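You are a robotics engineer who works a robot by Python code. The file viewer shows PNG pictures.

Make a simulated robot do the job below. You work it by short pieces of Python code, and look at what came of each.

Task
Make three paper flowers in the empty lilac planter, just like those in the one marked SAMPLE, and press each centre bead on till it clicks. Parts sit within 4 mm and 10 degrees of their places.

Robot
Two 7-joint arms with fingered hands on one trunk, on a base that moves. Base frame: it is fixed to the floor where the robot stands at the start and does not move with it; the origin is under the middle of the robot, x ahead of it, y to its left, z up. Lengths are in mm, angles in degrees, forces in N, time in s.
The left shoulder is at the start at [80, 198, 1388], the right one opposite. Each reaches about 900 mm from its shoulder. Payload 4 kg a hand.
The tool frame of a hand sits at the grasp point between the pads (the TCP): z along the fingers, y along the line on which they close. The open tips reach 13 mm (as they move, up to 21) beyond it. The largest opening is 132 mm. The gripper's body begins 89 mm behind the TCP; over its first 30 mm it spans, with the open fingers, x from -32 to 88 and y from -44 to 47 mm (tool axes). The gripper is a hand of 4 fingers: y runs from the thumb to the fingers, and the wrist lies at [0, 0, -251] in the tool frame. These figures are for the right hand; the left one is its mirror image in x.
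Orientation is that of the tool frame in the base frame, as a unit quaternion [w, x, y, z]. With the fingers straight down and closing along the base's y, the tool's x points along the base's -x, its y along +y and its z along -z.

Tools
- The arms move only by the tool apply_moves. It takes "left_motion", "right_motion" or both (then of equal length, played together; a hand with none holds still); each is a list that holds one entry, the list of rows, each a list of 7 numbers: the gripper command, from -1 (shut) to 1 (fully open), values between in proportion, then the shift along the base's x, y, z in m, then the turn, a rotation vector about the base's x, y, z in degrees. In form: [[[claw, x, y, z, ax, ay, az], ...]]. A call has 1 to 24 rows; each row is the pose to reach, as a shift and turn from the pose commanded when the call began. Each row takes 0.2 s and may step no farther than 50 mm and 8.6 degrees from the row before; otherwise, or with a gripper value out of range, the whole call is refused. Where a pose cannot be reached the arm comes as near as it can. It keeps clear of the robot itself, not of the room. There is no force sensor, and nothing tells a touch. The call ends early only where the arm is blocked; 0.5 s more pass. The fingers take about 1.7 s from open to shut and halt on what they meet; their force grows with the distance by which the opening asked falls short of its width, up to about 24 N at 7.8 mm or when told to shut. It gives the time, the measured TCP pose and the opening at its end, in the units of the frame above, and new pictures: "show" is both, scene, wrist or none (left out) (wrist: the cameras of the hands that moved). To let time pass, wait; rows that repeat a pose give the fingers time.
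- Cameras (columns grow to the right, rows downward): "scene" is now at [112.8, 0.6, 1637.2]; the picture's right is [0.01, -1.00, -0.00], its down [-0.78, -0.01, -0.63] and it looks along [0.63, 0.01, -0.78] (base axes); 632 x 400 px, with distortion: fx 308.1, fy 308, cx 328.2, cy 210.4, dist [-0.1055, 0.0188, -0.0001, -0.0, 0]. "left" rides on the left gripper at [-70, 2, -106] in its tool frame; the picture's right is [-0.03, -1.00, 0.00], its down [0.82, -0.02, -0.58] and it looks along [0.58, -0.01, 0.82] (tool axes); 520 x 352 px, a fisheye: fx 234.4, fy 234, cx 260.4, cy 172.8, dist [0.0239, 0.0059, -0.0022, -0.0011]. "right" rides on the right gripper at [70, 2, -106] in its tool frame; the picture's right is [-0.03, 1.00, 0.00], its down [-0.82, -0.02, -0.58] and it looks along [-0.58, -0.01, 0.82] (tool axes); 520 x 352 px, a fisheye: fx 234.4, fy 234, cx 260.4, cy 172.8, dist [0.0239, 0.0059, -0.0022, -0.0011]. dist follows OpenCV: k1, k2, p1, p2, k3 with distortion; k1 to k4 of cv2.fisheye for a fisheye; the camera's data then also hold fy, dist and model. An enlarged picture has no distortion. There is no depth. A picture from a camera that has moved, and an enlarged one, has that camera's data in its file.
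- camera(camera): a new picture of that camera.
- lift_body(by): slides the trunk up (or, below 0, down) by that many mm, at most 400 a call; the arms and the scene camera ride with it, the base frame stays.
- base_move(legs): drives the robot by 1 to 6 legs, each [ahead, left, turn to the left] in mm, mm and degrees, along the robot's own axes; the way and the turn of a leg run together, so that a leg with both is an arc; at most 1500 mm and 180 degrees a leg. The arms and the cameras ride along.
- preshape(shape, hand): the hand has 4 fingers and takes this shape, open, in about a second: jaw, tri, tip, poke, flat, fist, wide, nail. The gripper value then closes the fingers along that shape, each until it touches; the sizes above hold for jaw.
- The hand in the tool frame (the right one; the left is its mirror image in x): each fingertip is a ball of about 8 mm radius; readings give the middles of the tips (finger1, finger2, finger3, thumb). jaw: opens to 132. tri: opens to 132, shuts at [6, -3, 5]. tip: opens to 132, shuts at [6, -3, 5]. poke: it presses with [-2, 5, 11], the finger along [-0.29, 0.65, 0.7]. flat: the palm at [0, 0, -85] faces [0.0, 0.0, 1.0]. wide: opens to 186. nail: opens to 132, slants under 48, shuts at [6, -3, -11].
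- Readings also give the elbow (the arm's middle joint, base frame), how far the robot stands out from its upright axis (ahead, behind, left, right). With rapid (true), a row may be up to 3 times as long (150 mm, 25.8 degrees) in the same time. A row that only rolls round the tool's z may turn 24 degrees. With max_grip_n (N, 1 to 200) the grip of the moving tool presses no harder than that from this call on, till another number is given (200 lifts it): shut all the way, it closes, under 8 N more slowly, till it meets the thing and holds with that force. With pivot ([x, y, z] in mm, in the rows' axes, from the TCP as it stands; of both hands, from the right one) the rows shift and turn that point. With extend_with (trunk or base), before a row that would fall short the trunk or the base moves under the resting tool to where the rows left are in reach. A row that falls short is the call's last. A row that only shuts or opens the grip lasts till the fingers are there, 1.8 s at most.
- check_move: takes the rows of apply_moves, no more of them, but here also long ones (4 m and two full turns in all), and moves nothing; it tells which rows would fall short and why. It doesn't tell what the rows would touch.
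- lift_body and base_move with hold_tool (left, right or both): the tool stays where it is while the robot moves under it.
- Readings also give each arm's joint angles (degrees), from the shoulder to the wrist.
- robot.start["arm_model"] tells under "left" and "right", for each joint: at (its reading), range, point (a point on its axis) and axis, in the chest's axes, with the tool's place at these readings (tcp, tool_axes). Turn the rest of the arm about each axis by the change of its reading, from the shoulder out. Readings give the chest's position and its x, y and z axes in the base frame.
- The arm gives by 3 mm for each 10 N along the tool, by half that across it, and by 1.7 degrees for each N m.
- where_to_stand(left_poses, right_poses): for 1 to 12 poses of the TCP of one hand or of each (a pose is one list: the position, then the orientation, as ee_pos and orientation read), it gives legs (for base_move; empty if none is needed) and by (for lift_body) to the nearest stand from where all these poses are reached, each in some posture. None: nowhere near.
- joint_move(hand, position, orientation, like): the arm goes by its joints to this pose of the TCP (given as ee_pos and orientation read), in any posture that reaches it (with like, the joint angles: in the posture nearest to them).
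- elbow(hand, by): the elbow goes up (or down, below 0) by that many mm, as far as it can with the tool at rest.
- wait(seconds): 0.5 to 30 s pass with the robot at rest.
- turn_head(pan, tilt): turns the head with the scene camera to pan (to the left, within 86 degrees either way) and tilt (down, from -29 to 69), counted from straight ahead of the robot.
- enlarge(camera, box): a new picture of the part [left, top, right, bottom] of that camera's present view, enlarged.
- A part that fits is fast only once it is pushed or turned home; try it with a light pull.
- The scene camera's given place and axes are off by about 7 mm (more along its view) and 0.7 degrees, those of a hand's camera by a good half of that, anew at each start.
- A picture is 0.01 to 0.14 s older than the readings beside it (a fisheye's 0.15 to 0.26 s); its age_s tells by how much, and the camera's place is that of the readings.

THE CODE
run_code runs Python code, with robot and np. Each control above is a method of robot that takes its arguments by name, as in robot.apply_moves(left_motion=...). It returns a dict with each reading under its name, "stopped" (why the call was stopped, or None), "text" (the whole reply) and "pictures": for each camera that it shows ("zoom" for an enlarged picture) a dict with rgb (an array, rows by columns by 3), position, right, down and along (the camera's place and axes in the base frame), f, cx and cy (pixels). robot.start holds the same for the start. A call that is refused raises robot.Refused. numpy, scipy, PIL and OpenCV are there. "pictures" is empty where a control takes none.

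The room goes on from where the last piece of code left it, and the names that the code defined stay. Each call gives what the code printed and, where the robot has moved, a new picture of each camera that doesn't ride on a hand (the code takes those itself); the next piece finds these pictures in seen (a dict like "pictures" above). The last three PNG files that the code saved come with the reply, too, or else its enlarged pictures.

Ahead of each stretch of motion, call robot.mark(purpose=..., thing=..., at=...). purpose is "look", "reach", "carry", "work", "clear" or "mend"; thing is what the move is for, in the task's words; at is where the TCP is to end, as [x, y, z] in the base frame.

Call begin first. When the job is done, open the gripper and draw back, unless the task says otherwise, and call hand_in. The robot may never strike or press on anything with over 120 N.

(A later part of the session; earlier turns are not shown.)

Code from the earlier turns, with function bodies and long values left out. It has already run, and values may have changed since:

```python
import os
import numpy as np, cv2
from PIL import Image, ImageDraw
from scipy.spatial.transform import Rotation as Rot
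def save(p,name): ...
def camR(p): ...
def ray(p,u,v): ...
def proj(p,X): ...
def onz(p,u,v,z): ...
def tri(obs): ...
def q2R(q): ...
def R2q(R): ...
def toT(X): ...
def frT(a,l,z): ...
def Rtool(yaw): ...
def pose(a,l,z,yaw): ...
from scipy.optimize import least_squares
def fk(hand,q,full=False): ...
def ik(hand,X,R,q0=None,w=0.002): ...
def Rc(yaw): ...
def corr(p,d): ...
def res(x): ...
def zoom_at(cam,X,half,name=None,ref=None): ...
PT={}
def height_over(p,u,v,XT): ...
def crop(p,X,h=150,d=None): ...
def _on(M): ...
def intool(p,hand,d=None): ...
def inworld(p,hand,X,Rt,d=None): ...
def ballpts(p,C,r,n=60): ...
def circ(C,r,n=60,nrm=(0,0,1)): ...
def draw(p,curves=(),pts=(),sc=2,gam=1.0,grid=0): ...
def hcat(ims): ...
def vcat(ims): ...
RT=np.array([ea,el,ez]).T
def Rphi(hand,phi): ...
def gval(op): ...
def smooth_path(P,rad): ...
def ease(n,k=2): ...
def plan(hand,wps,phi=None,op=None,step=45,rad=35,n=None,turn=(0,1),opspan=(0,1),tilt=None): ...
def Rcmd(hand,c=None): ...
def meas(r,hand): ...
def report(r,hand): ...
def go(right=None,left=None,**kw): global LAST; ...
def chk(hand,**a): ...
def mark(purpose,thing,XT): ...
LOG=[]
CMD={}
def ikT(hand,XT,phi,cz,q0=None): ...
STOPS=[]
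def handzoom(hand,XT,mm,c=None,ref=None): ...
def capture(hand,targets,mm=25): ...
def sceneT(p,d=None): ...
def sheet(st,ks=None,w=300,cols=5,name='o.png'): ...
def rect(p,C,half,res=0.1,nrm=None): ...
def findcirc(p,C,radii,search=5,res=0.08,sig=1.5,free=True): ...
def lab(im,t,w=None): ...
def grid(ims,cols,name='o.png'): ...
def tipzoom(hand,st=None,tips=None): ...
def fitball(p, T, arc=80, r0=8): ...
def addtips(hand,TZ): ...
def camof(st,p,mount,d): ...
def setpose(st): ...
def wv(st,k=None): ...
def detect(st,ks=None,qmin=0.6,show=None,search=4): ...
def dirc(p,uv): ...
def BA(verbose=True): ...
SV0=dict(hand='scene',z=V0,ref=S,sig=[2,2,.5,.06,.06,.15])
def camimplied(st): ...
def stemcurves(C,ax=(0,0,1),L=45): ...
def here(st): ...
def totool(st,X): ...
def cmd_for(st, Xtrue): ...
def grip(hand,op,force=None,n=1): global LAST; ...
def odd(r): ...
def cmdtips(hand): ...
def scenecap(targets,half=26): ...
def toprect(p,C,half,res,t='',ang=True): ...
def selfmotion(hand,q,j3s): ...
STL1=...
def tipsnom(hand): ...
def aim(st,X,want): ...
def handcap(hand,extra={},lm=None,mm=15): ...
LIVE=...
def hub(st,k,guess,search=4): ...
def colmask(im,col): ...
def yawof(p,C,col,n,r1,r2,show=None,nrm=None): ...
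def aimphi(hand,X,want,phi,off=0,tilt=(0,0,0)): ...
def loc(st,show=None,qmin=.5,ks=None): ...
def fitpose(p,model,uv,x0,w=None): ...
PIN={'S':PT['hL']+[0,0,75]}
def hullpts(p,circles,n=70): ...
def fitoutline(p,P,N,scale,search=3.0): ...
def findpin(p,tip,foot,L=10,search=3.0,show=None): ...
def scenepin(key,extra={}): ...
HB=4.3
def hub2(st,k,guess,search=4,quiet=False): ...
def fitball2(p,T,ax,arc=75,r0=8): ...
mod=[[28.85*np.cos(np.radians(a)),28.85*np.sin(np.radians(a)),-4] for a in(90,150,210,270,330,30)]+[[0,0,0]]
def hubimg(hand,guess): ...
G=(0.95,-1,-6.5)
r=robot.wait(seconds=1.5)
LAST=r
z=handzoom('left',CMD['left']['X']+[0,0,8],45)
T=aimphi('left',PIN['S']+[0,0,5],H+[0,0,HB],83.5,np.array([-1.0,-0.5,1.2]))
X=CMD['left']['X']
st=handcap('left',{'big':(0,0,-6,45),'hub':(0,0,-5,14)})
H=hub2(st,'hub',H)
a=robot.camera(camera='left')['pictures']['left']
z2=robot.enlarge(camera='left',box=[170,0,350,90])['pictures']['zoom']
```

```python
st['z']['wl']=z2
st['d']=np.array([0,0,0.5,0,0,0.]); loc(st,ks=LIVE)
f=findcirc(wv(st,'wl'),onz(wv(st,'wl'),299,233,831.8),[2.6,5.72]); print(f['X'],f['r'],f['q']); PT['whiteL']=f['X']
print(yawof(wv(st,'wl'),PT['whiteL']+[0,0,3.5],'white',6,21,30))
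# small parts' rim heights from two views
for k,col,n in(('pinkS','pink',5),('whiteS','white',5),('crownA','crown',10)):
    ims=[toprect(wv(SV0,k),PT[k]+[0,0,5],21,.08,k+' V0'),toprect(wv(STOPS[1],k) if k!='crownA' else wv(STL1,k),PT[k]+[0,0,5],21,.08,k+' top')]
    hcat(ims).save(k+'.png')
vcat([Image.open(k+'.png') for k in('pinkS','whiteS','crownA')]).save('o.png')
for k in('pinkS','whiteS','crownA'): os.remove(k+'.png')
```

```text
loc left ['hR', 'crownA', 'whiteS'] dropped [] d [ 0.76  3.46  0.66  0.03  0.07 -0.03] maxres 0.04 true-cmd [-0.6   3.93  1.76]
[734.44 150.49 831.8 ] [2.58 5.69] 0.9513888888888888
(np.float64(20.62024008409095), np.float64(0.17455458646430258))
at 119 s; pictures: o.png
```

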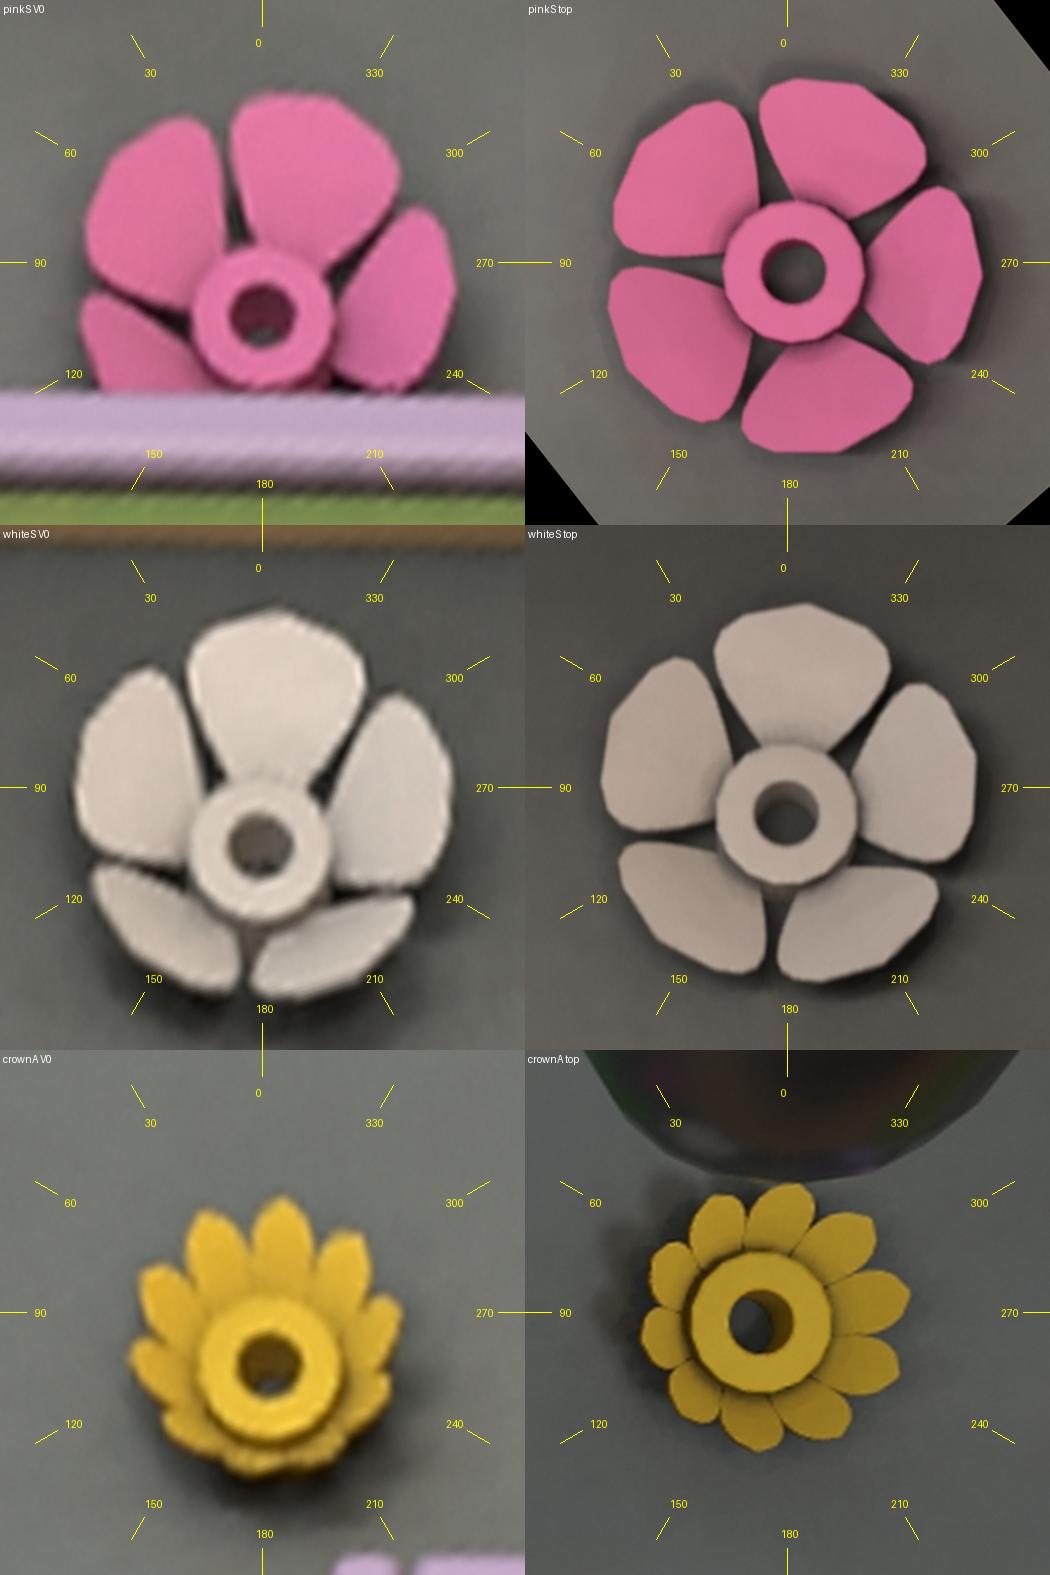

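```python
p=robot.camera(camera='scene')['pictures']['scene']
Image.fromarray(p['rgb']).resize((1264,800),Image.LANCZOS).save('a.png')
z=robot.enlarge(camera='scene',box=[200,120,460,285])['pictures']['zoom']; print(z['rgb'].shape)
p2=robot.camera(camera='left')['pictures']['left']
Image.fromarray(p2['rgb']).resize((1040,704),Image.LANCZOS).save('b.png')
print(LAST['text'])
```

```text
(396, 632, 3)
time_s: 119.3
left_ee_pos: [712.7, -123.6, 961.5]
left_orientation: [0.002, -0.552, 0.834, 0.003]
left_finger_gap: 0.2
left_shape: nail
left_fingertips: [[-17.3, 4.9, -10.9], [18.5, 5.8, -9.0], [17.8, -7.5, -9.6], [-17.5, -7.6, -10.0]]
left_joint angles: [-32.9, 4.5, 57.8, 49.7, 120.7, 146.6, -34.1]
left_elbow: [513.2, 101.3, 1134.1]
right_ee_pos: [696.5, -428.3, 904.5]
right_orientation: [-0.001, 0.509, 0.861, -0.002]
right_finger_gap: 40.1
right_shape: tri
right_fingertips: [[18.4, 27.8, 4.7], [-17.6, 28.2, 5.5], [-17.9, -28.0, 5.3], [18.4, -28.3, 4.9]]
right_joint angles: [18.9, 36.3, -14.2, 91.3, 118.6, 149.3, 55.8]
right_elbow: [452.2, -262.5, 1072.4]
left joints allow a turn about the tool's z of: [150.0, -220.0]
trunk travel left (down, up): [-756.0, 84.0]
robot x, y, heading: [262.8, 64.7, -15.1]
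stands out: [613.0, 275.0, 290.0, 423.0]
chest position: [266.2, 58.0, 1347.6]
chest axes: [[0.9649, -0.2625, -0.0027], [0.2625, 0.9649, 0.0013], [0.0022, -0.002, 1.0]]
head pan, tilt: [0.7, 50.8]
at 119 s; pictures: a.png, b.png
```

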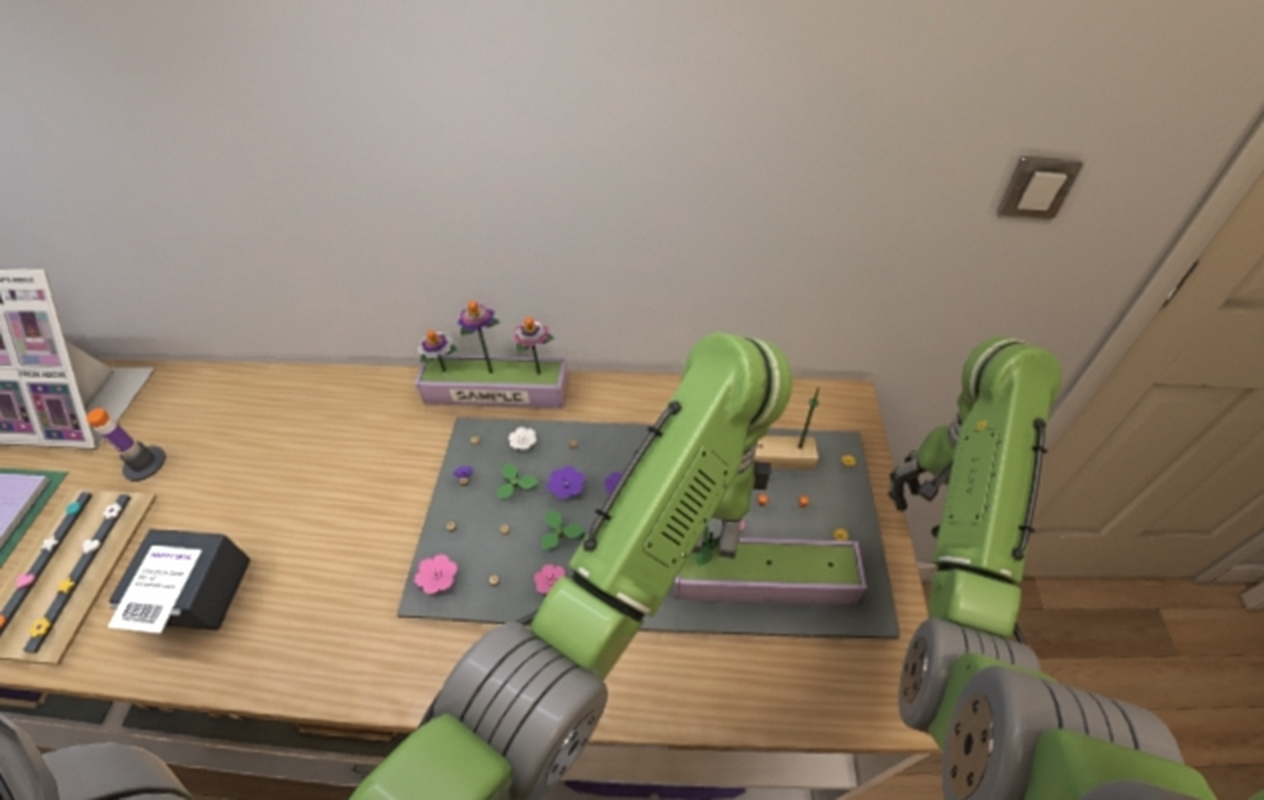

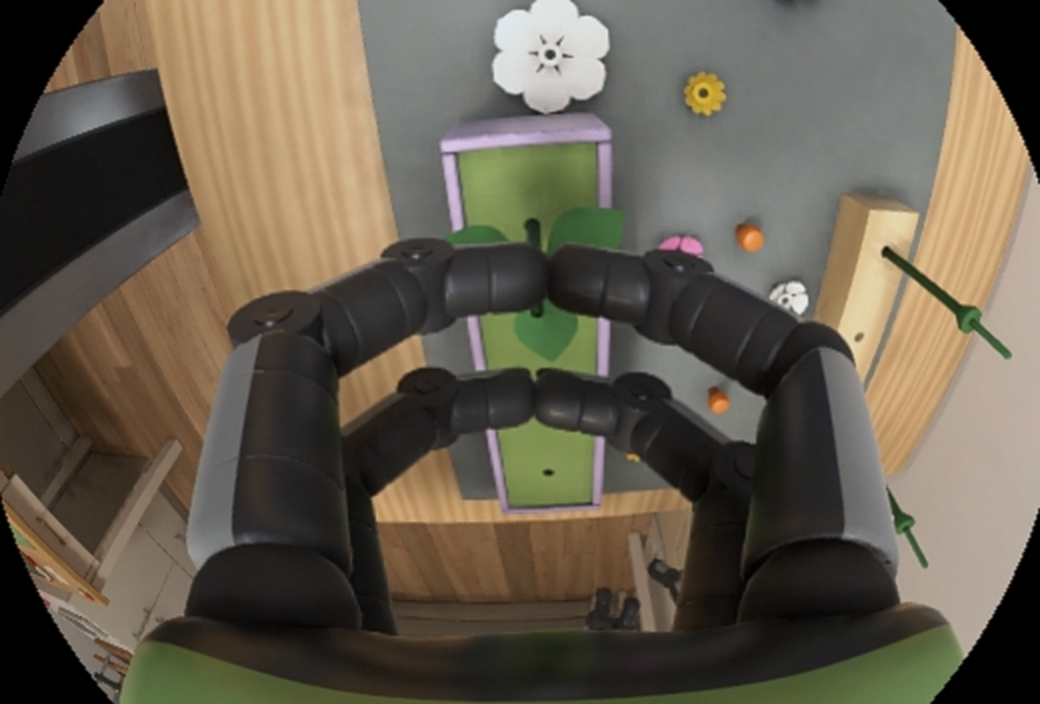

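```python
np.set_printoptions(linewidth=220)
for t,c,r in LOG[-22:]:
    l=c['left']; print(t,l['X'],'phi',round(l['phi'],1),'op',l['op'],r['left_shape'],'gap',r['left_finger_gap'],'readz',r['left_ee_pos'][2],np.array(r['left_fingertips']).ravel())
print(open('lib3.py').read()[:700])
print(len(STOPS))
for s in STOPS[-14:]:
    print(s['hand'],s['r']['time_s'],s['c']['X'],s['c']['phi'],s['c']['op'],s['r'][s['hand']+'_finger_gap'],list(s['z'].keys()))
```

```text
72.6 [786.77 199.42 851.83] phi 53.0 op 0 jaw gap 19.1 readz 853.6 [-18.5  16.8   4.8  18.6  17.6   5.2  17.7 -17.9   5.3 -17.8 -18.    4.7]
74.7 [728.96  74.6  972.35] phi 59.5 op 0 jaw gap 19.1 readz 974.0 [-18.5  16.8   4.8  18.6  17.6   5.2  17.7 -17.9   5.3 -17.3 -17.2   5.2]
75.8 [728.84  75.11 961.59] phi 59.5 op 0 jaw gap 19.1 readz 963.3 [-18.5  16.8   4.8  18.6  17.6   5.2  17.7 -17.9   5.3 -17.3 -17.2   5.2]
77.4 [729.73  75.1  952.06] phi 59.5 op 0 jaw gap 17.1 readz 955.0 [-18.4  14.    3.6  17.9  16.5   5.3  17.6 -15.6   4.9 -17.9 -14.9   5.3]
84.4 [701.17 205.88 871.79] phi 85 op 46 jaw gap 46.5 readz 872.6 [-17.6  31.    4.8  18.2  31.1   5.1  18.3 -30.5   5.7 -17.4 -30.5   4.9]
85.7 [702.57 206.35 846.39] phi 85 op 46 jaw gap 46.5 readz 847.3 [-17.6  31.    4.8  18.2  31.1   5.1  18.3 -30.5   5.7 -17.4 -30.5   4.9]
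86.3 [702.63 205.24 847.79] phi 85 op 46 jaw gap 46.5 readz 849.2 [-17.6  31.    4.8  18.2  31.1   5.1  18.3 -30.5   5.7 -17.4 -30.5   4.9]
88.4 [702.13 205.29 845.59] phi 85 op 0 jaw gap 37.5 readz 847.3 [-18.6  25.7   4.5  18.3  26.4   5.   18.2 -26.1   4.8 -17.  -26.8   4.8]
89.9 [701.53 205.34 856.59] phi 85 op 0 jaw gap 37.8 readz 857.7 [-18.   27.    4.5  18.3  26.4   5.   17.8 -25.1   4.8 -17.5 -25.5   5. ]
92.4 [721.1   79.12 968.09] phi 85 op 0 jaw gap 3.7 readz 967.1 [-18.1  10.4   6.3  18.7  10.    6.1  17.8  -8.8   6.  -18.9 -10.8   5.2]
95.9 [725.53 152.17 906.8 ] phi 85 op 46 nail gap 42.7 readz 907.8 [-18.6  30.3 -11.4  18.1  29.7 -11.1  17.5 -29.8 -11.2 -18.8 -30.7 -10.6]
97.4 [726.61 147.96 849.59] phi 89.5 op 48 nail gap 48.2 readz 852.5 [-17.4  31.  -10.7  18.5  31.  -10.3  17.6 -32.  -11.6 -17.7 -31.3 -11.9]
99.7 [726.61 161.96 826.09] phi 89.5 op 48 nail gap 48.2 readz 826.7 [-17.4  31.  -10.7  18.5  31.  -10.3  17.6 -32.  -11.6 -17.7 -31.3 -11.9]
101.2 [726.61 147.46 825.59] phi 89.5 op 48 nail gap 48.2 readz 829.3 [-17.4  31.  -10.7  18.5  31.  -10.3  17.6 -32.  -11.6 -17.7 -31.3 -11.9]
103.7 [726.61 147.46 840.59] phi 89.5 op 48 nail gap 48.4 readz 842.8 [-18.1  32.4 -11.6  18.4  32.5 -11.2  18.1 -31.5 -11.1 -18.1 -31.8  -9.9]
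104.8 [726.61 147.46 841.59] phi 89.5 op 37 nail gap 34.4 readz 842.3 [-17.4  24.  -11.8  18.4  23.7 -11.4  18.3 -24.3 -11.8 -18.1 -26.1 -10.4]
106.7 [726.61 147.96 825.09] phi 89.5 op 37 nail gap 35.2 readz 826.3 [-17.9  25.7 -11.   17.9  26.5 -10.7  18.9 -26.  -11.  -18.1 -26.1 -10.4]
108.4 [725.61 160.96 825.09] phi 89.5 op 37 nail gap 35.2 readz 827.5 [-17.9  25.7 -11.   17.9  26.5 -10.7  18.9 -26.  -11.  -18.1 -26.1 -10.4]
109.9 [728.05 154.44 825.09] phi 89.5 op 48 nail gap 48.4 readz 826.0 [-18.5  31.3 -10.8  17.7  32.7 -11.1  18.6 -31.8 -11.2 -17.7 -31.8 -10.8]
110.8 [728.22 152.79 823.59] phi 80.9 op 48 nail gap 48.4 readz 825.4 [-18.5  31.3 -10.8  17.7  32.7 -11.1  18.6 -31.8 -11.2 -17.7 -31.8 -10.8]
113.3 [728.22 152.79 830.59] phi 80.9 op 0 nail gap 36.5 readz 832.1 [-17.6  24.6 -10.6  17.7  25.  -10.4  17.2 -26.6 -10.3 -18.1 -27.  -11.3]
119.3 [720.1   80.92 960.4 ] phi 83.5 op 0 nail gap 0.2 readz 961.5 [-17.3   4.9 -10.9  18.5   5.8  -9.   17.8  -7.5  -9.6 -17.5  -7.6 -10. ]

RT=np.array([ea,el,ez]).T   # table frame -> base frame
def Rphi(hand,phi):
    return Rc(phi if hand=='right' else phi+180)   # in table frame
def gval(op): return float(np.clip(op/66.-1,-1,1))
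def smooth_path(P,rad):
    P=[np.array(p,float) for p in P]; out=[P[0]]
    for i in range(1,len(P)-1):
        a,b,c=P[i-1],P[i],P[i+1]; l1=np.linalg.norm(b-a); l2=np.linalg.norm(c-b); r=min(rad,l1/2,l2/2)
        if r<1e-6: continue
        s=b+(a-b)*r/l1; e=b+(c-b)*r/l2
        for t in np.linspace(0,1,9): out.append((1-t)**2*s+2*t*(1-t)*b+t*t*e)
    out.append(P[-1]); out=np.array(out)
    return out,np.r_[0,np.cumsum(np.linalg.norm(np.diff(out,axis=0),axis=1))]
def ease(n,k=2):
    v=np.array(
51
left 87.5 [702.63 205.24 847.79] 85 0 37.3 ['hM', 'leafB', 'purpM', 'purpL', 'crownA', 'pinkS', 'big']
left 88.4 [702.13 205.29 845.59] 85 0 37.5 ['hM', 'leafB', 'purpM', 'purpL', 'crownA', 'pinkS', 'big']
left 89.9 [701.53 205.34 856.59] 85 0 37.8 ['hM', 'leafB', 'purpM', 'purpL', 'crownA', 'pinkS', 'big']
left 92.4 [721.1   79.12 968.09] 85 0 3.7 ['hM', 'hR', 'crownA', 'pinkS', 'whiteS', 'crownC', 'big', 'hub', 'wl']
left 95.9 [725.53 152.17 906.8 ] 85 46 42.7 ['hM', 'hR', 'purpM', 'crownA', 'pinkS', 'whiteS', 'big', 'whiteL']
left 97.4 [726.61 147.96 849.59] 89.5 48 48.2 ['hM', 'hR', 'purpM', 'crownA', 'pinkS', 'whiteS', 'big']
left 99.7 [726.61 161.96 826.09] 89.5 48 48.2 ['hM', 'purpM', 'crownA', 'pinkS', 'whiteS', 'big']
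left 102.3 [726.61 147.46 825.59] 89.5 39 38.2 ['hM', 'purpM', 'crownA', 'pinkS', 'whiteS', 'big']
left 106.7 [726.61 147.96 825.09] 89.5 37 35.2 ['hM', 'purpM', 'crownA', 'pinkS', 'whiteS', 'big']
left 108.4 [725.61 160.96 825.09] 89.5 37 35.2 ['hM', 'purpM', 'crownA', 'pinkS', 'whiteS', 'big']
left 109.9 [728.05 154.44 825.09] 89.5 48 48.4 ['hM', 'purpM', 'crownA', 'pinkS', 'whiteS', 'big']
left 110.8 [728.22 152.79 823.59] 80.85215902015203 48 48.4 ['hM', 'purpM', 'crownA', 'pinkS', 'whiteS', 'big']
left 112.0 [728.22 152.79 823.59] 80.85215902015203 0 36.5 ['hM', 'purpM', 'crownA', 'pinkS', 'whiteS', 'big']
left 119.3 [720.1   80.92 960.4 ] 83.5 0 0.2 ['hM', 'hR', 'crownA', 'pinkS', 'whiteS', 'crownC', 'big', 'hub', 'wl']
at 119 s; pictures: none, as the robot has not moved
```

```python
st=handcap('left',lm=LIVE)
z=handzoom('left',PT['whiteL'],36); st['z']['wl']=z
p=wv(st,'wl')
f=findcirc(p,PT['whiteL'],[2.6,5.72]); print(f['X'],f['q'],f['r'])
C=f['X']
print(yawof(p,C+[0,0,3.3],'white',6,22,29))
im=rect(p,C+[0,0,3.6],42,0.1)
I=Image.fromarray(im); D=ImageDraw.Draw(I); n=im.shape[0]//2
for r in (28.85,): D.ellipse([n-r*10,n-r*10,n+r*10,n+r*10],outline='cyan')
ph=80.6;u=np.array([np.cos(np.radians(ph)),np.sin(np.radians(ph))]);v=np.array([u[1],-u[0]])
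for sx in(-1,1):
  for sy in(-1,1):
    q=18*sx*u+32.15*sy*v; x,y=n-q[1]*10,n-q[0]*10; D.ellipse([x-80,y-80,x+80,y+80],outline='red')
I.save('o.png'); print(mod)
print(LAST['time_s'], robot.camera(camera='left').get('time_s'))
```

```text
loc left ['hR', 'crownA', 'whiteS'] dropped [] d [ 0.76  3.45  0.66  0.03  0.07 -0.03] maxres 0.04 true-cmd [-0.59  3.93  1.76]
[734.58 150.42 831.8 ] 1.0 [2.64 5.72]
(np.float64(20.61247810832969), np.float64(0.20913868556608953))
[[np.float64(1.766553007770057e-15), np.float64(28.85), -4], [np.float64(-24.984832899181058), np.float64(14.424999999999999), -4], [np.float64(-24.984832899181054), np.float64(-14.425000000000004), -4], [np.float64(-5.299659023310171e-15), np.float64(-28.85), -4], [np.float64(24.984832899181047), np.float64(-14.425000000000013), -4], [np.float64(24.984832899181058), np.float64(14.424999999999999), -4], [0, 0, 0]]
119.3 None
at 119 s; pictures: o.png
```

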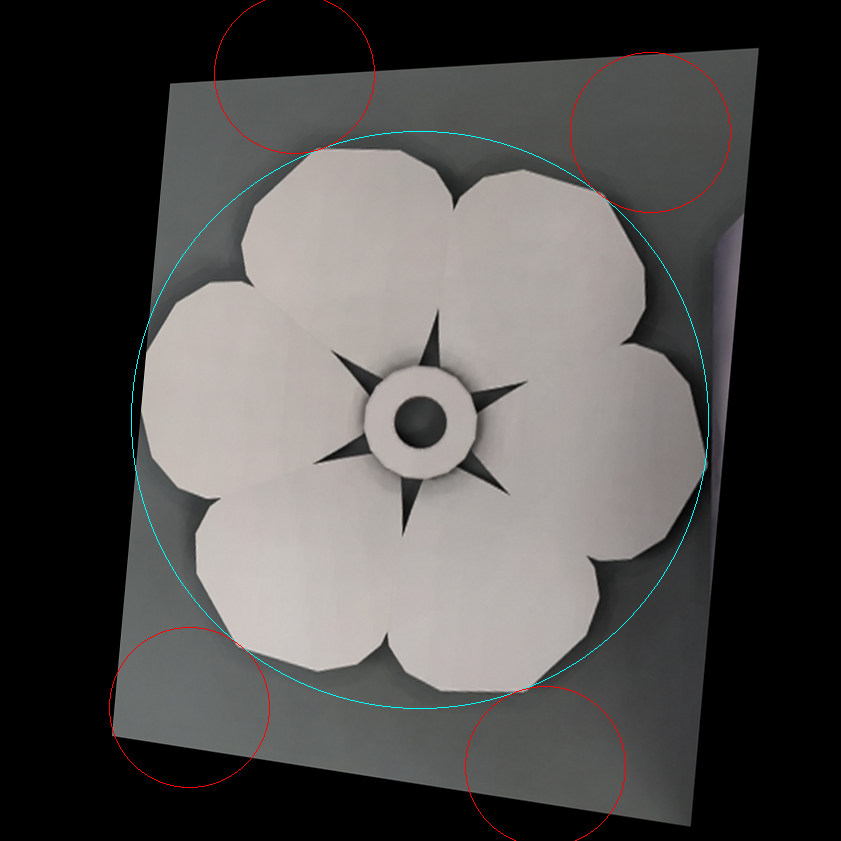

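```python
mark('mend','white large petal',(734.5,150.5,825))
r=go(left=dict(wps=[(734.5,152,966),(735,151.5,858)],phi=80.6,op=55,rad=30,step=40),max_grip_n=20)
st=handcap('left',{'big':(0,0,20,48)},lm=LIVE)
z=handzoom('left',PT['whiteL'],36); st['z']['wl']=z
p=wv(st,'wl')
f=findcirc(p,PT['whiteL'],[2.6,5.72]); print(f['X'],f['q'],f['r'])
C=f['X']; print(yawof(p,C+[0,0,3.3],'white',6,22,29)); print('tool',totool(st,C))
draw(wv(st,'big'),sc=2,gam=.7).save('o.png')
```

```text
left t 121.3 cmd [735.  151.5 858. ] phi 80.6 read-cmd [-3.12 -0.31  1.1 ] fk-cmd [-2.89 -0.46  2.48] rot [ 0.08  0.09 -0.13] gap 54.6 chest z 1347.6 stopped None
   q [-24.3, 1.6, 43.4, 56.6, 135.0, 126.8, -31.3] tips [[-18.5, 34.8, -5.8], [18.4, 34.9, -6.6], [19.4, -34.8, -6.3], [-17.7, -35.9, -5.6]]
loc left ['hM', 'purpM', 'pinkS'] dropped [] d [ 1.43 -0.06  0.56 -0.04  0.01  0.06] maxres 0.01 true-cmd [-1.68 -0.37  1.66]
[734.59 150.51 831.8 ] 0.9444444444444444 [2.63 5.72]
(np.float64(22.80749367393446), np.float64(0.2751310539449407))
tool [ 0.4  -1.39 27.86]
at 121 s; pictures: scene, o.png
```

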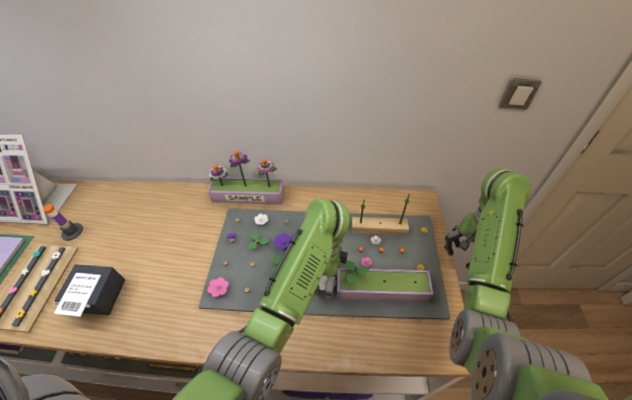

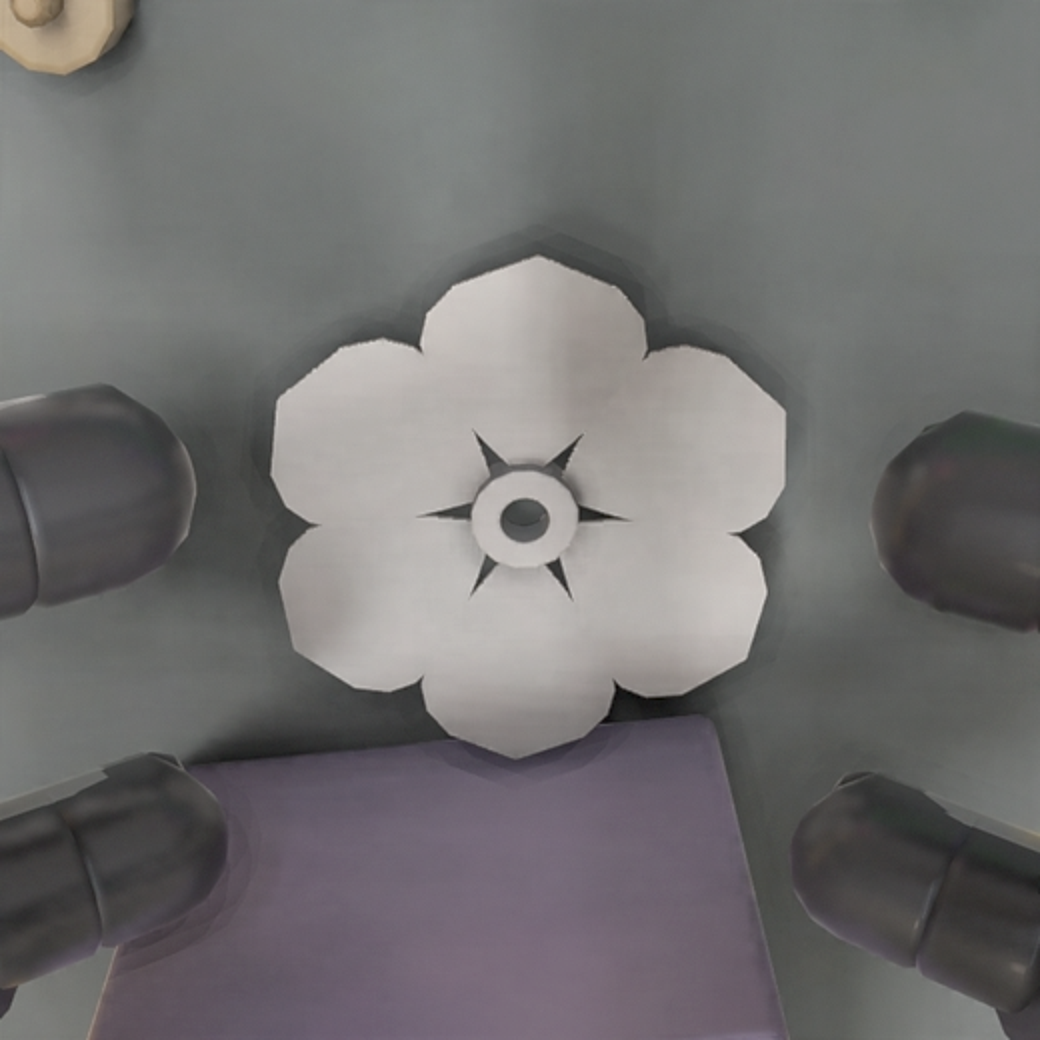

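```python
p=wv(st,'big')
for uv in [(538,255),(786,411),(748,659),(518,758),(293,650),(275,406)]:
    X=onz(p,uv[0]/2-.25,uv[1]/2-.25,835.8)-C; print(np.round(np.hypot(*X[:2]),2),np.round(np.degrees(np.arctan2(X[1],X[0]))%60,1))
print(here(st))
```

```text
29.1 21.1
29.05 21.0
29.17 21.3
28.75 21.6
29.05 20.9
28.88 22.3
(array([733.32, 151.13, 859.66]), array([[-0.16, -0.99, -0.  ],
       [-0.99,  0.16,  0.  ],
       [ 0.  ,  0.  , -1.  ]]))
at 121 s; pictures: none, as the robot has not moved
```

```python
PT['whiteL']=C.copy()
X=aimphi('left',C,(0,0,0),81.3,off=np.array([-1.4,-0.3,0]))
def rows_from(hand,seq):
    """seq: list of (X,phi,op) absolute T-frame commands"""
    c=CMD[hand]; R0=Rcmd(hand); rows=[]
    for X,phi,op in seq:
        R=Rcmd(hand,dict(phi=phi,tilt=c['tilt']))
        rows.append([gval(op)]+[float(x) for x in RT@(np.array(X,float)-c['X'])/1000]+[float(x) for x in np.degrees(RT@Rot.from_matrix(R@R0.T).as_rotvec())])
    return rows
def play(hand,seq,**kw):
    global LAST
    r=robot.apply_moves(**{hand+'_motion':[rows_from(hand,seq)]},**kw); LAST=r
    CMD[hand]=dict(CMD[hand],X=np.array(seq[-1][0],float),phi=seq[-1][1],op=seq[-1][2]); report(r,hand)
    LOG.append((r['time_s'],{h:dict(CMD[h]) for h in CMD},{k:v for k,v in r.items() if k!='pictures'}))
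    if odd(r): print('   TEXT:',odd(r))
    return r
a,l=X[:2]
seq=[((a,l,848),81.3,55),((a,l,837),81.3,55),((a,l,830.5),81.3,55),((a,l,827.5),81.3,55),((a,l,824.8),81.3,49),((a,l,823.6),81.3,49),((a,l,823.6),81.3,49)]
r=play('left',seq,max_grip_n=10)
st=handcap('left',{'big':(0,0,-8,48),'hub':(0,0,-6.5,12)},lm=LIVE)
h=hub2(st,'hub',(0,0,-6.5)); print(h)
draw(wv(st,'big'),sc=2,gam=.7).save('o.png')
```

```text
left t 123.2 cmd [735.99 150.81 823.6 ] phi 81.3 read-cmd [-0.32  1.69  2.  ] fk-cmd [-1.51  1.08  3.01] rot [-0.09  0.08 -0.16] gap 32.4 chest z 1347.6 stopped None
   q [-24.1, 3.9, 37.5, 55.5, 139.4, 119.4, -26.5] tips [[-17.6, 24.4, -10.7], [17.5, 20.0, -11.8], [17.6, -25.3, -11.0], [-18.0, -21.0, -10.4]]
loc left ['purpM', 'pinkS'] dropped [] d [-0.62 -0.94  0.68  0.01 -0.02 -0.05] maxres 0.01 true-cmd [-0.94  0.75  2.68]
hub [-1.12 -0.5  -7.43] r [2.64 5.72] q 0.78
[-1.12 -0.5  -7.43]
at 123 s; pictures: scene, o.png
```

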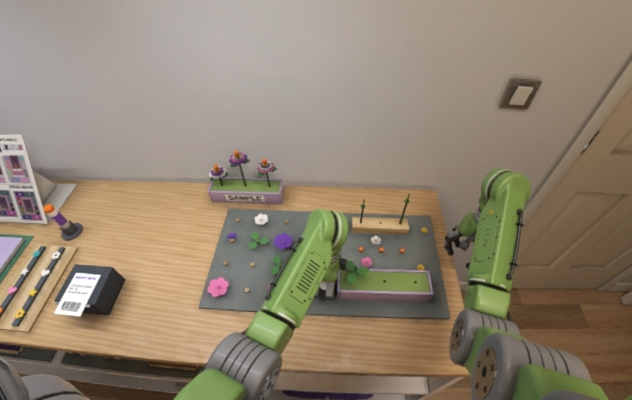

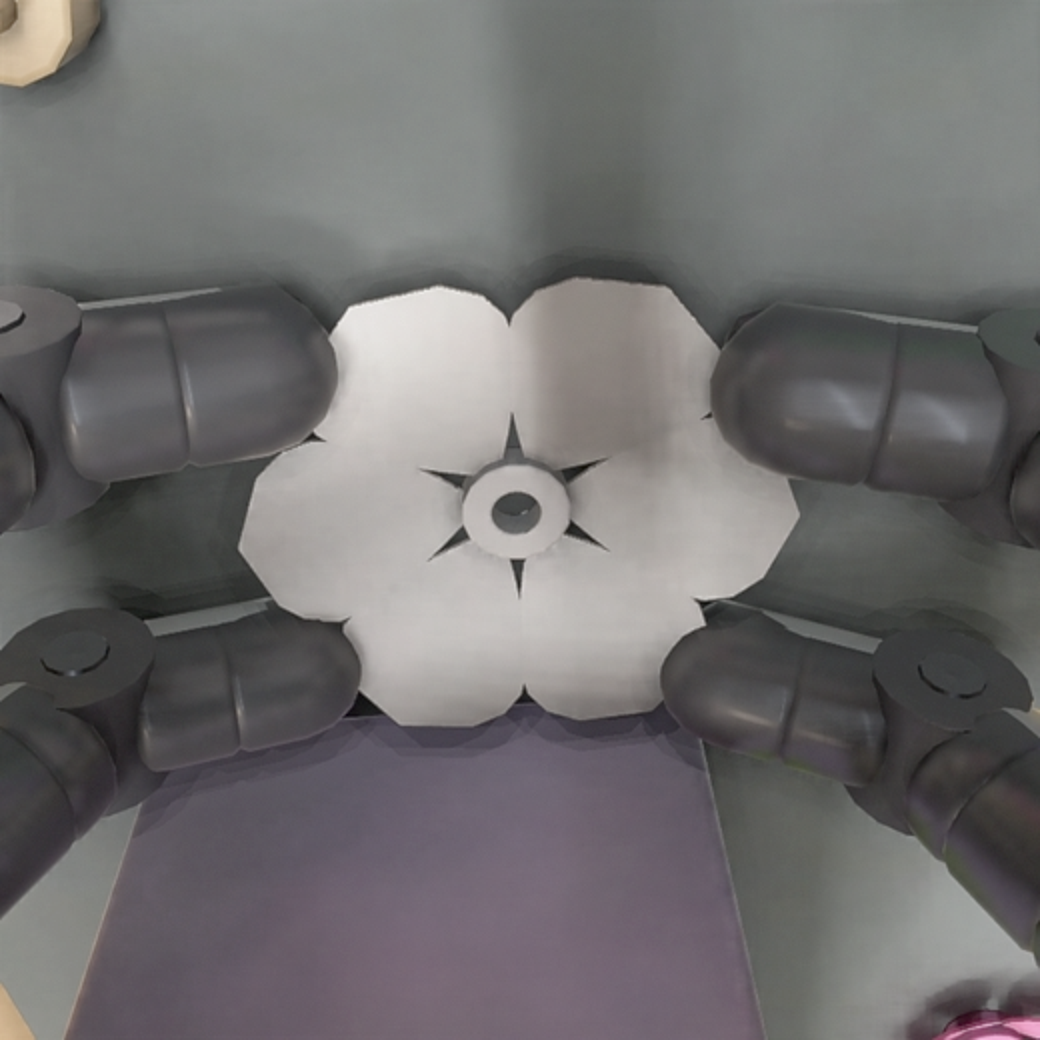

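```python
print(LAST['text'])
c=robot.camera(camera='left'); print(c['text'])
ims=[]
for T in np.array(LAST['left_fingertips']):
    ref=c['pictures']['left']; p=intool(ref,'left'); u,v=proj(p,T); h=32
    z=robot.enlarge(camera='left',box=[float(u-h),float(v-h),float(u+h),float(v+h)])['pictures']['zoom']
    q=intool(z,'left'); ims.append(lab(draw(q,[ballpts(q,T,8)],sc=2,gam=.6),str(T),560))
grid(ims,2)
p=intool(st['z']['big'],'left')
for uv in [(240,548),(799,514),(516,511),(668,288),(400,724)]:
    print(onz(p,uv[0]/2-.25,uv[1]/2-.25,-9.5),onz(p,uv[0]/2-.25,uv[1]/2-.25,-5.5))
```

```text
time_s: 123.2
left_ee_pos: [748.9, -60.1, 825.6]
left_orientation: [-0.001, -0.536, 0.844, 0.0]
left_finger_gap: 32.4
left_shape: nail
left_fingertips: [[-17.6, 24.4, -10.7], [17.5, 20.0, -11.8], [17.6, -25.3, -11.0], [-18.0, -21.0, -10.4]]
left_joint angles: [-24.1, 3.9, 37.5, 55.5, 139.4, 119.4, -26.5]
left_elbow: [507.3, 133.6, 1077.5]
right_ee_pos: [696.8, -428.2, 904.4]
right_orientation: [-0.001, 0.509, 0.861, -0.002]
right_finger_gap: 40.1
right_shape: tri
right_fingertips: [[18.4, 27.8, 4.7], [-17.6, 28.2, 5.5], [-17.9, -28.0, 5.3], [18.4, -28.3, 4.9]]
right_joint angles: [18.9, 36.3, -14.2, 91.2, 118.7, 149.2, 55.8]
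right_elbow: [452.2, -262.5, 1072.4]
left joints allow a turn about the tool's z of: [150.0, -200.0]
trunk travel left (down, up): [-756.0, 84.0]
robot x, y, heading: [262.9, 64.7, -15.1]
stands out: [613.0, 275.0, 286.0, 423.0]
chest position: [266.6, 58.4, 1347.6]
chest axes: [[0.9649, -0.2625, -0.0029], [0.2625, 0.9649, 0.0009], [0.0025, -0.0016, 1.0]]
head pan, tilt: [0.7, 50.8]
taken
[ 2.78 28.21 -9.5 ] [ 5.66 29.19 -5.5 ]
[ -3.27 -29.16  -9.5 ] [ -0.65 -30.6   -5.5 ]
[-2.74 -0.34 -9.5 ] [-0.1  -0.56 -5.5 ]
[-27.04 -12.75  -9.5 ] [-25.42 -13.5   -5.5 ]
[27.64 11.82 -9.5 ] [31.57 12.1  -5.5 ]
at 123 s; pictures: o.png
```

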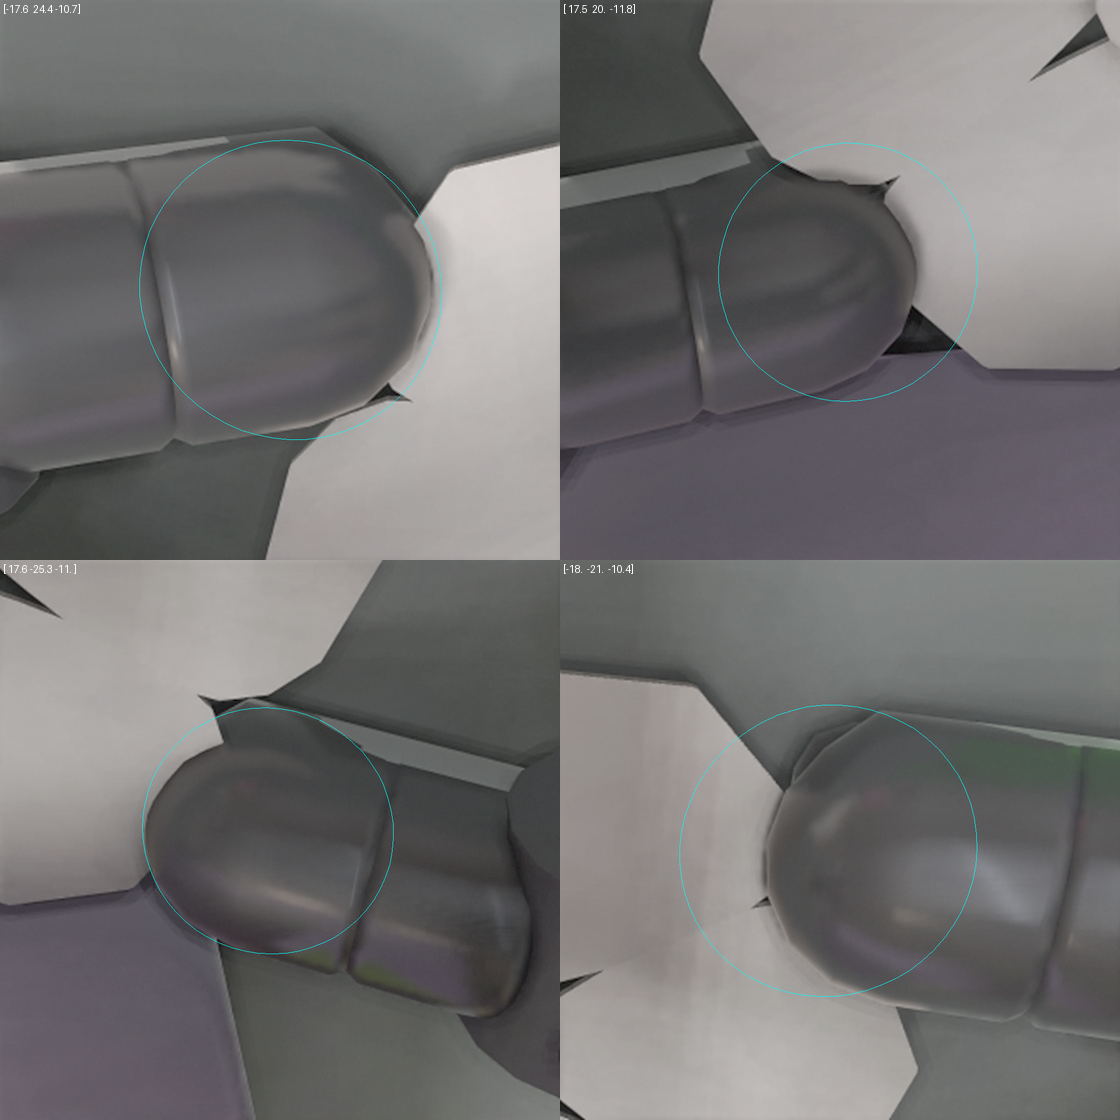

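```python
r=robot.wait(seconds=0.5); LAST=r; report(r,'left')
st=handcap('left',{'big':(0,0,-8,48),'hub':(0,0,-6.5,12)},lm=LIVE)
h=hub2(st,'hub',(0,0,-6.5))
def tipviews(hand,name='t.png',h=32,w=450):
    ims=[]; ref=robot.camera(camera=hand)['pictures'][hand]
    for T in np.array(LAST[hand+'_fingertips']):
        p=intool(ref,hand); u,v=proj(p,T)
        z=robot.enlarge(camera=hand,box=[float(u-h),float(v-h),float(u+h),float(v+h)])['pictures']['zoom']
        q=intool(z,hand); ims.append(lab(draw(q,[ballpts(q,T,8)],sc=2,gam=.5),str(T),w))
    grid(ims,2,name)
tipviews('left')
draw(wv(st,'big'),sc=2,gam=.7).save('o.png')
```

```text
left t 123.7 cmd [735.99 150.81 823.6 ] phi 81.3 read-cmd [-0.3   2.33  2.1 ] fk-cmd [-2.39  1.53  3.05] rot [ 0.08  0.09 -0.32] gap 31.1 chest z 1347.7 stopped None
   q [-24.1, 3.8, 37.5, 55.6, 139.3, 119.5, -26.5] tips [[-17.2, 25.3, -10.0], [18.1, 22.5, -10.8], [17.6, -25.2, -10.2], [-18.0, -21.0, -10.4]]
loc left ['purpM', 'pinkS'] dropped [] d [-0.74 -1.48  0.32 -0.02 -0.   -0.02] maxres 0.01 true-cmd [-1.04  0.84  2.42]
hub [ 0.35  0.   -6.45] r [2.64 5.7 ] q 0.48
at 124 s; pictures: scene, t.png, o.png
```

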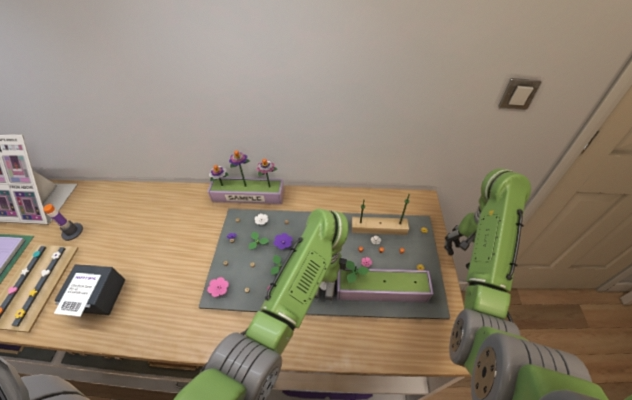

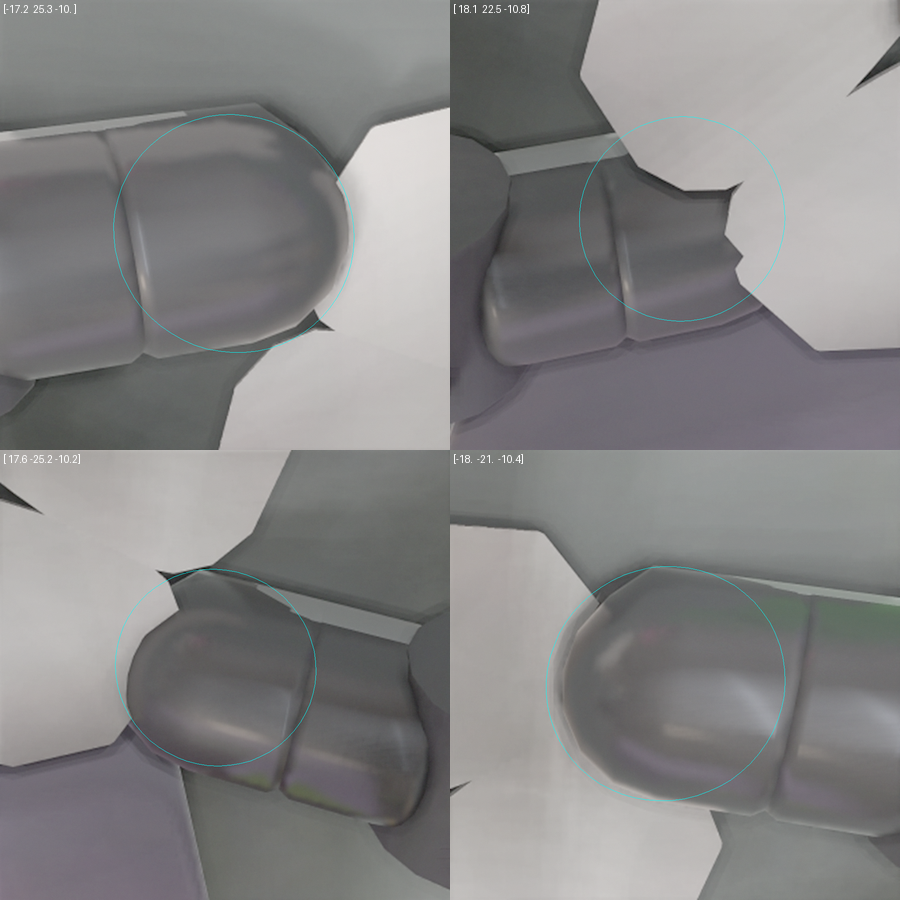

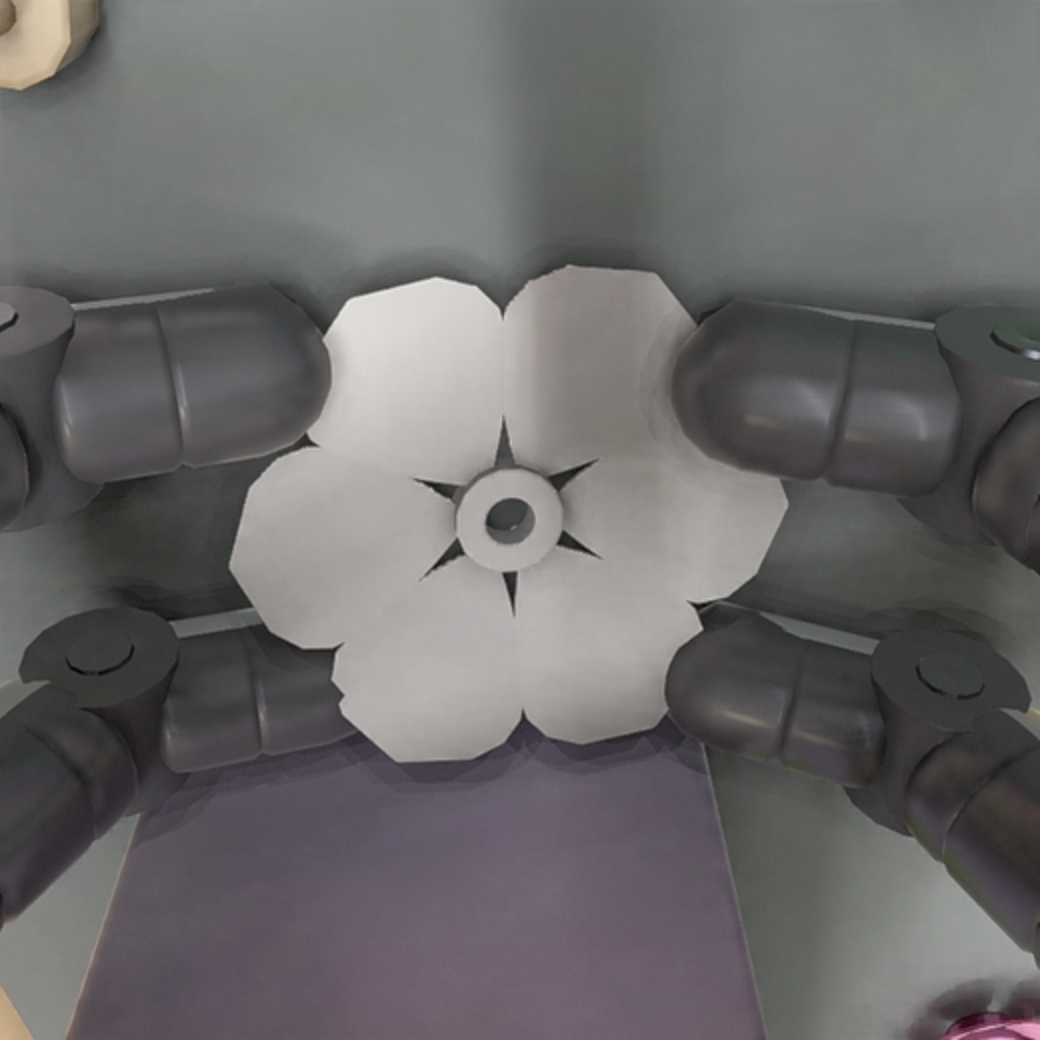

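```python
p=intool(st['z']['big'],'left')
uv=np.array([(230,565),(357,297),(660,272),(788,503),(650,727),(396,761),(509,520)])/2-.25
def petalfit(p,uv,R=28.85,h=4,x0=(0,0,-6,0,0,0),ang=None):
    ang=np.radians(np.arange(6)*60+90 if ang is None else ang)
    M=np.vstack([np.stack([R*np.cos(ang),R*np.sin(ang),-h+0*ang],1),[0,0,0]])
    so=least_squares(lambda x:(proj(p,M@Rot.from_rotvec(np.radians(x[3:])).as_matrix().T+x[:3])-uv).ravel(),np.array(x0,float))
    Rm=Rot.from_rotvec(np.radians(so.x[3:])).as_matrix()
    print('hub',so.x[:3],'rot',so.x[3:],'axis',Rm[:,2],'tilt',np.degrees(np.arccos(Rm[2,2])).round(1),'res',np.abs(so.fun).max().round(2)); return so.x,M@Rm.T+so.x[:3]
x,M=petalfit(p,uv); print(M)
```

```text
hub [-0.22  0.03 -7.31] rot [-10.69  12.85  -2.97] axis [0.23 0.18 0.96] tilt 16.7 res 0.91
[[ -0.25  27.63 -16.61]
 [-25.01  15.27  -8.48]
 [-25.88 -13.05  -3.01]
 [ -1.99 -29.    -5.68]
 [ 22.77 -16.63 -13.81]
 [ 23.64  11.68 -19.28]
 [ -0.22   0.03  -7.31]]
at 124 s; pictures: none, as the robot has not moved
```

```python
X=CMD['left']['X']
r=play('left',[(X+[0,0,4],81.3,49),(X+[0,0,8.5],81.3,49),(X+[0,0,8.5],81.3,49),(X+[0,0,8.5],81.3,49)])
st=handcap('left',{'big':(0,0,-8,48)},lm=LIVE)
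tipviews('left')
draw(wv(st,'big'),sc=2,gam=.7).save('o.png')
```

```text
left t 124.6 cmd [735.99 150.81 832.1 ] phi 81.3 read-cmd [-2.56  1.87  0.9 ] fk-cmd [-3.21  1.7   1.89] rot [ 0.08  0.09 -0.32] gap 31.8 chest z 1347.6 stopped None
   q [-24.1, 3.2, 38.8, 56.0, 138.3, 121.3, -27.6] tips [[-17.2, 25.3, -10.0], [17.5, 22.6, -11.0], [17.6, -25.2, -10.2], [-18.0, -21.0, -10.4]]
loc left ['purpM', 'pinkS'] dropped [] d [ 0.89 -0.7   0.66 -0.01 -0.01 -0.  ] maxres 0.01 true-cmd [-1.67  1.17  1.56]
at 125 s; pictures: scene, t.png, o.png
```

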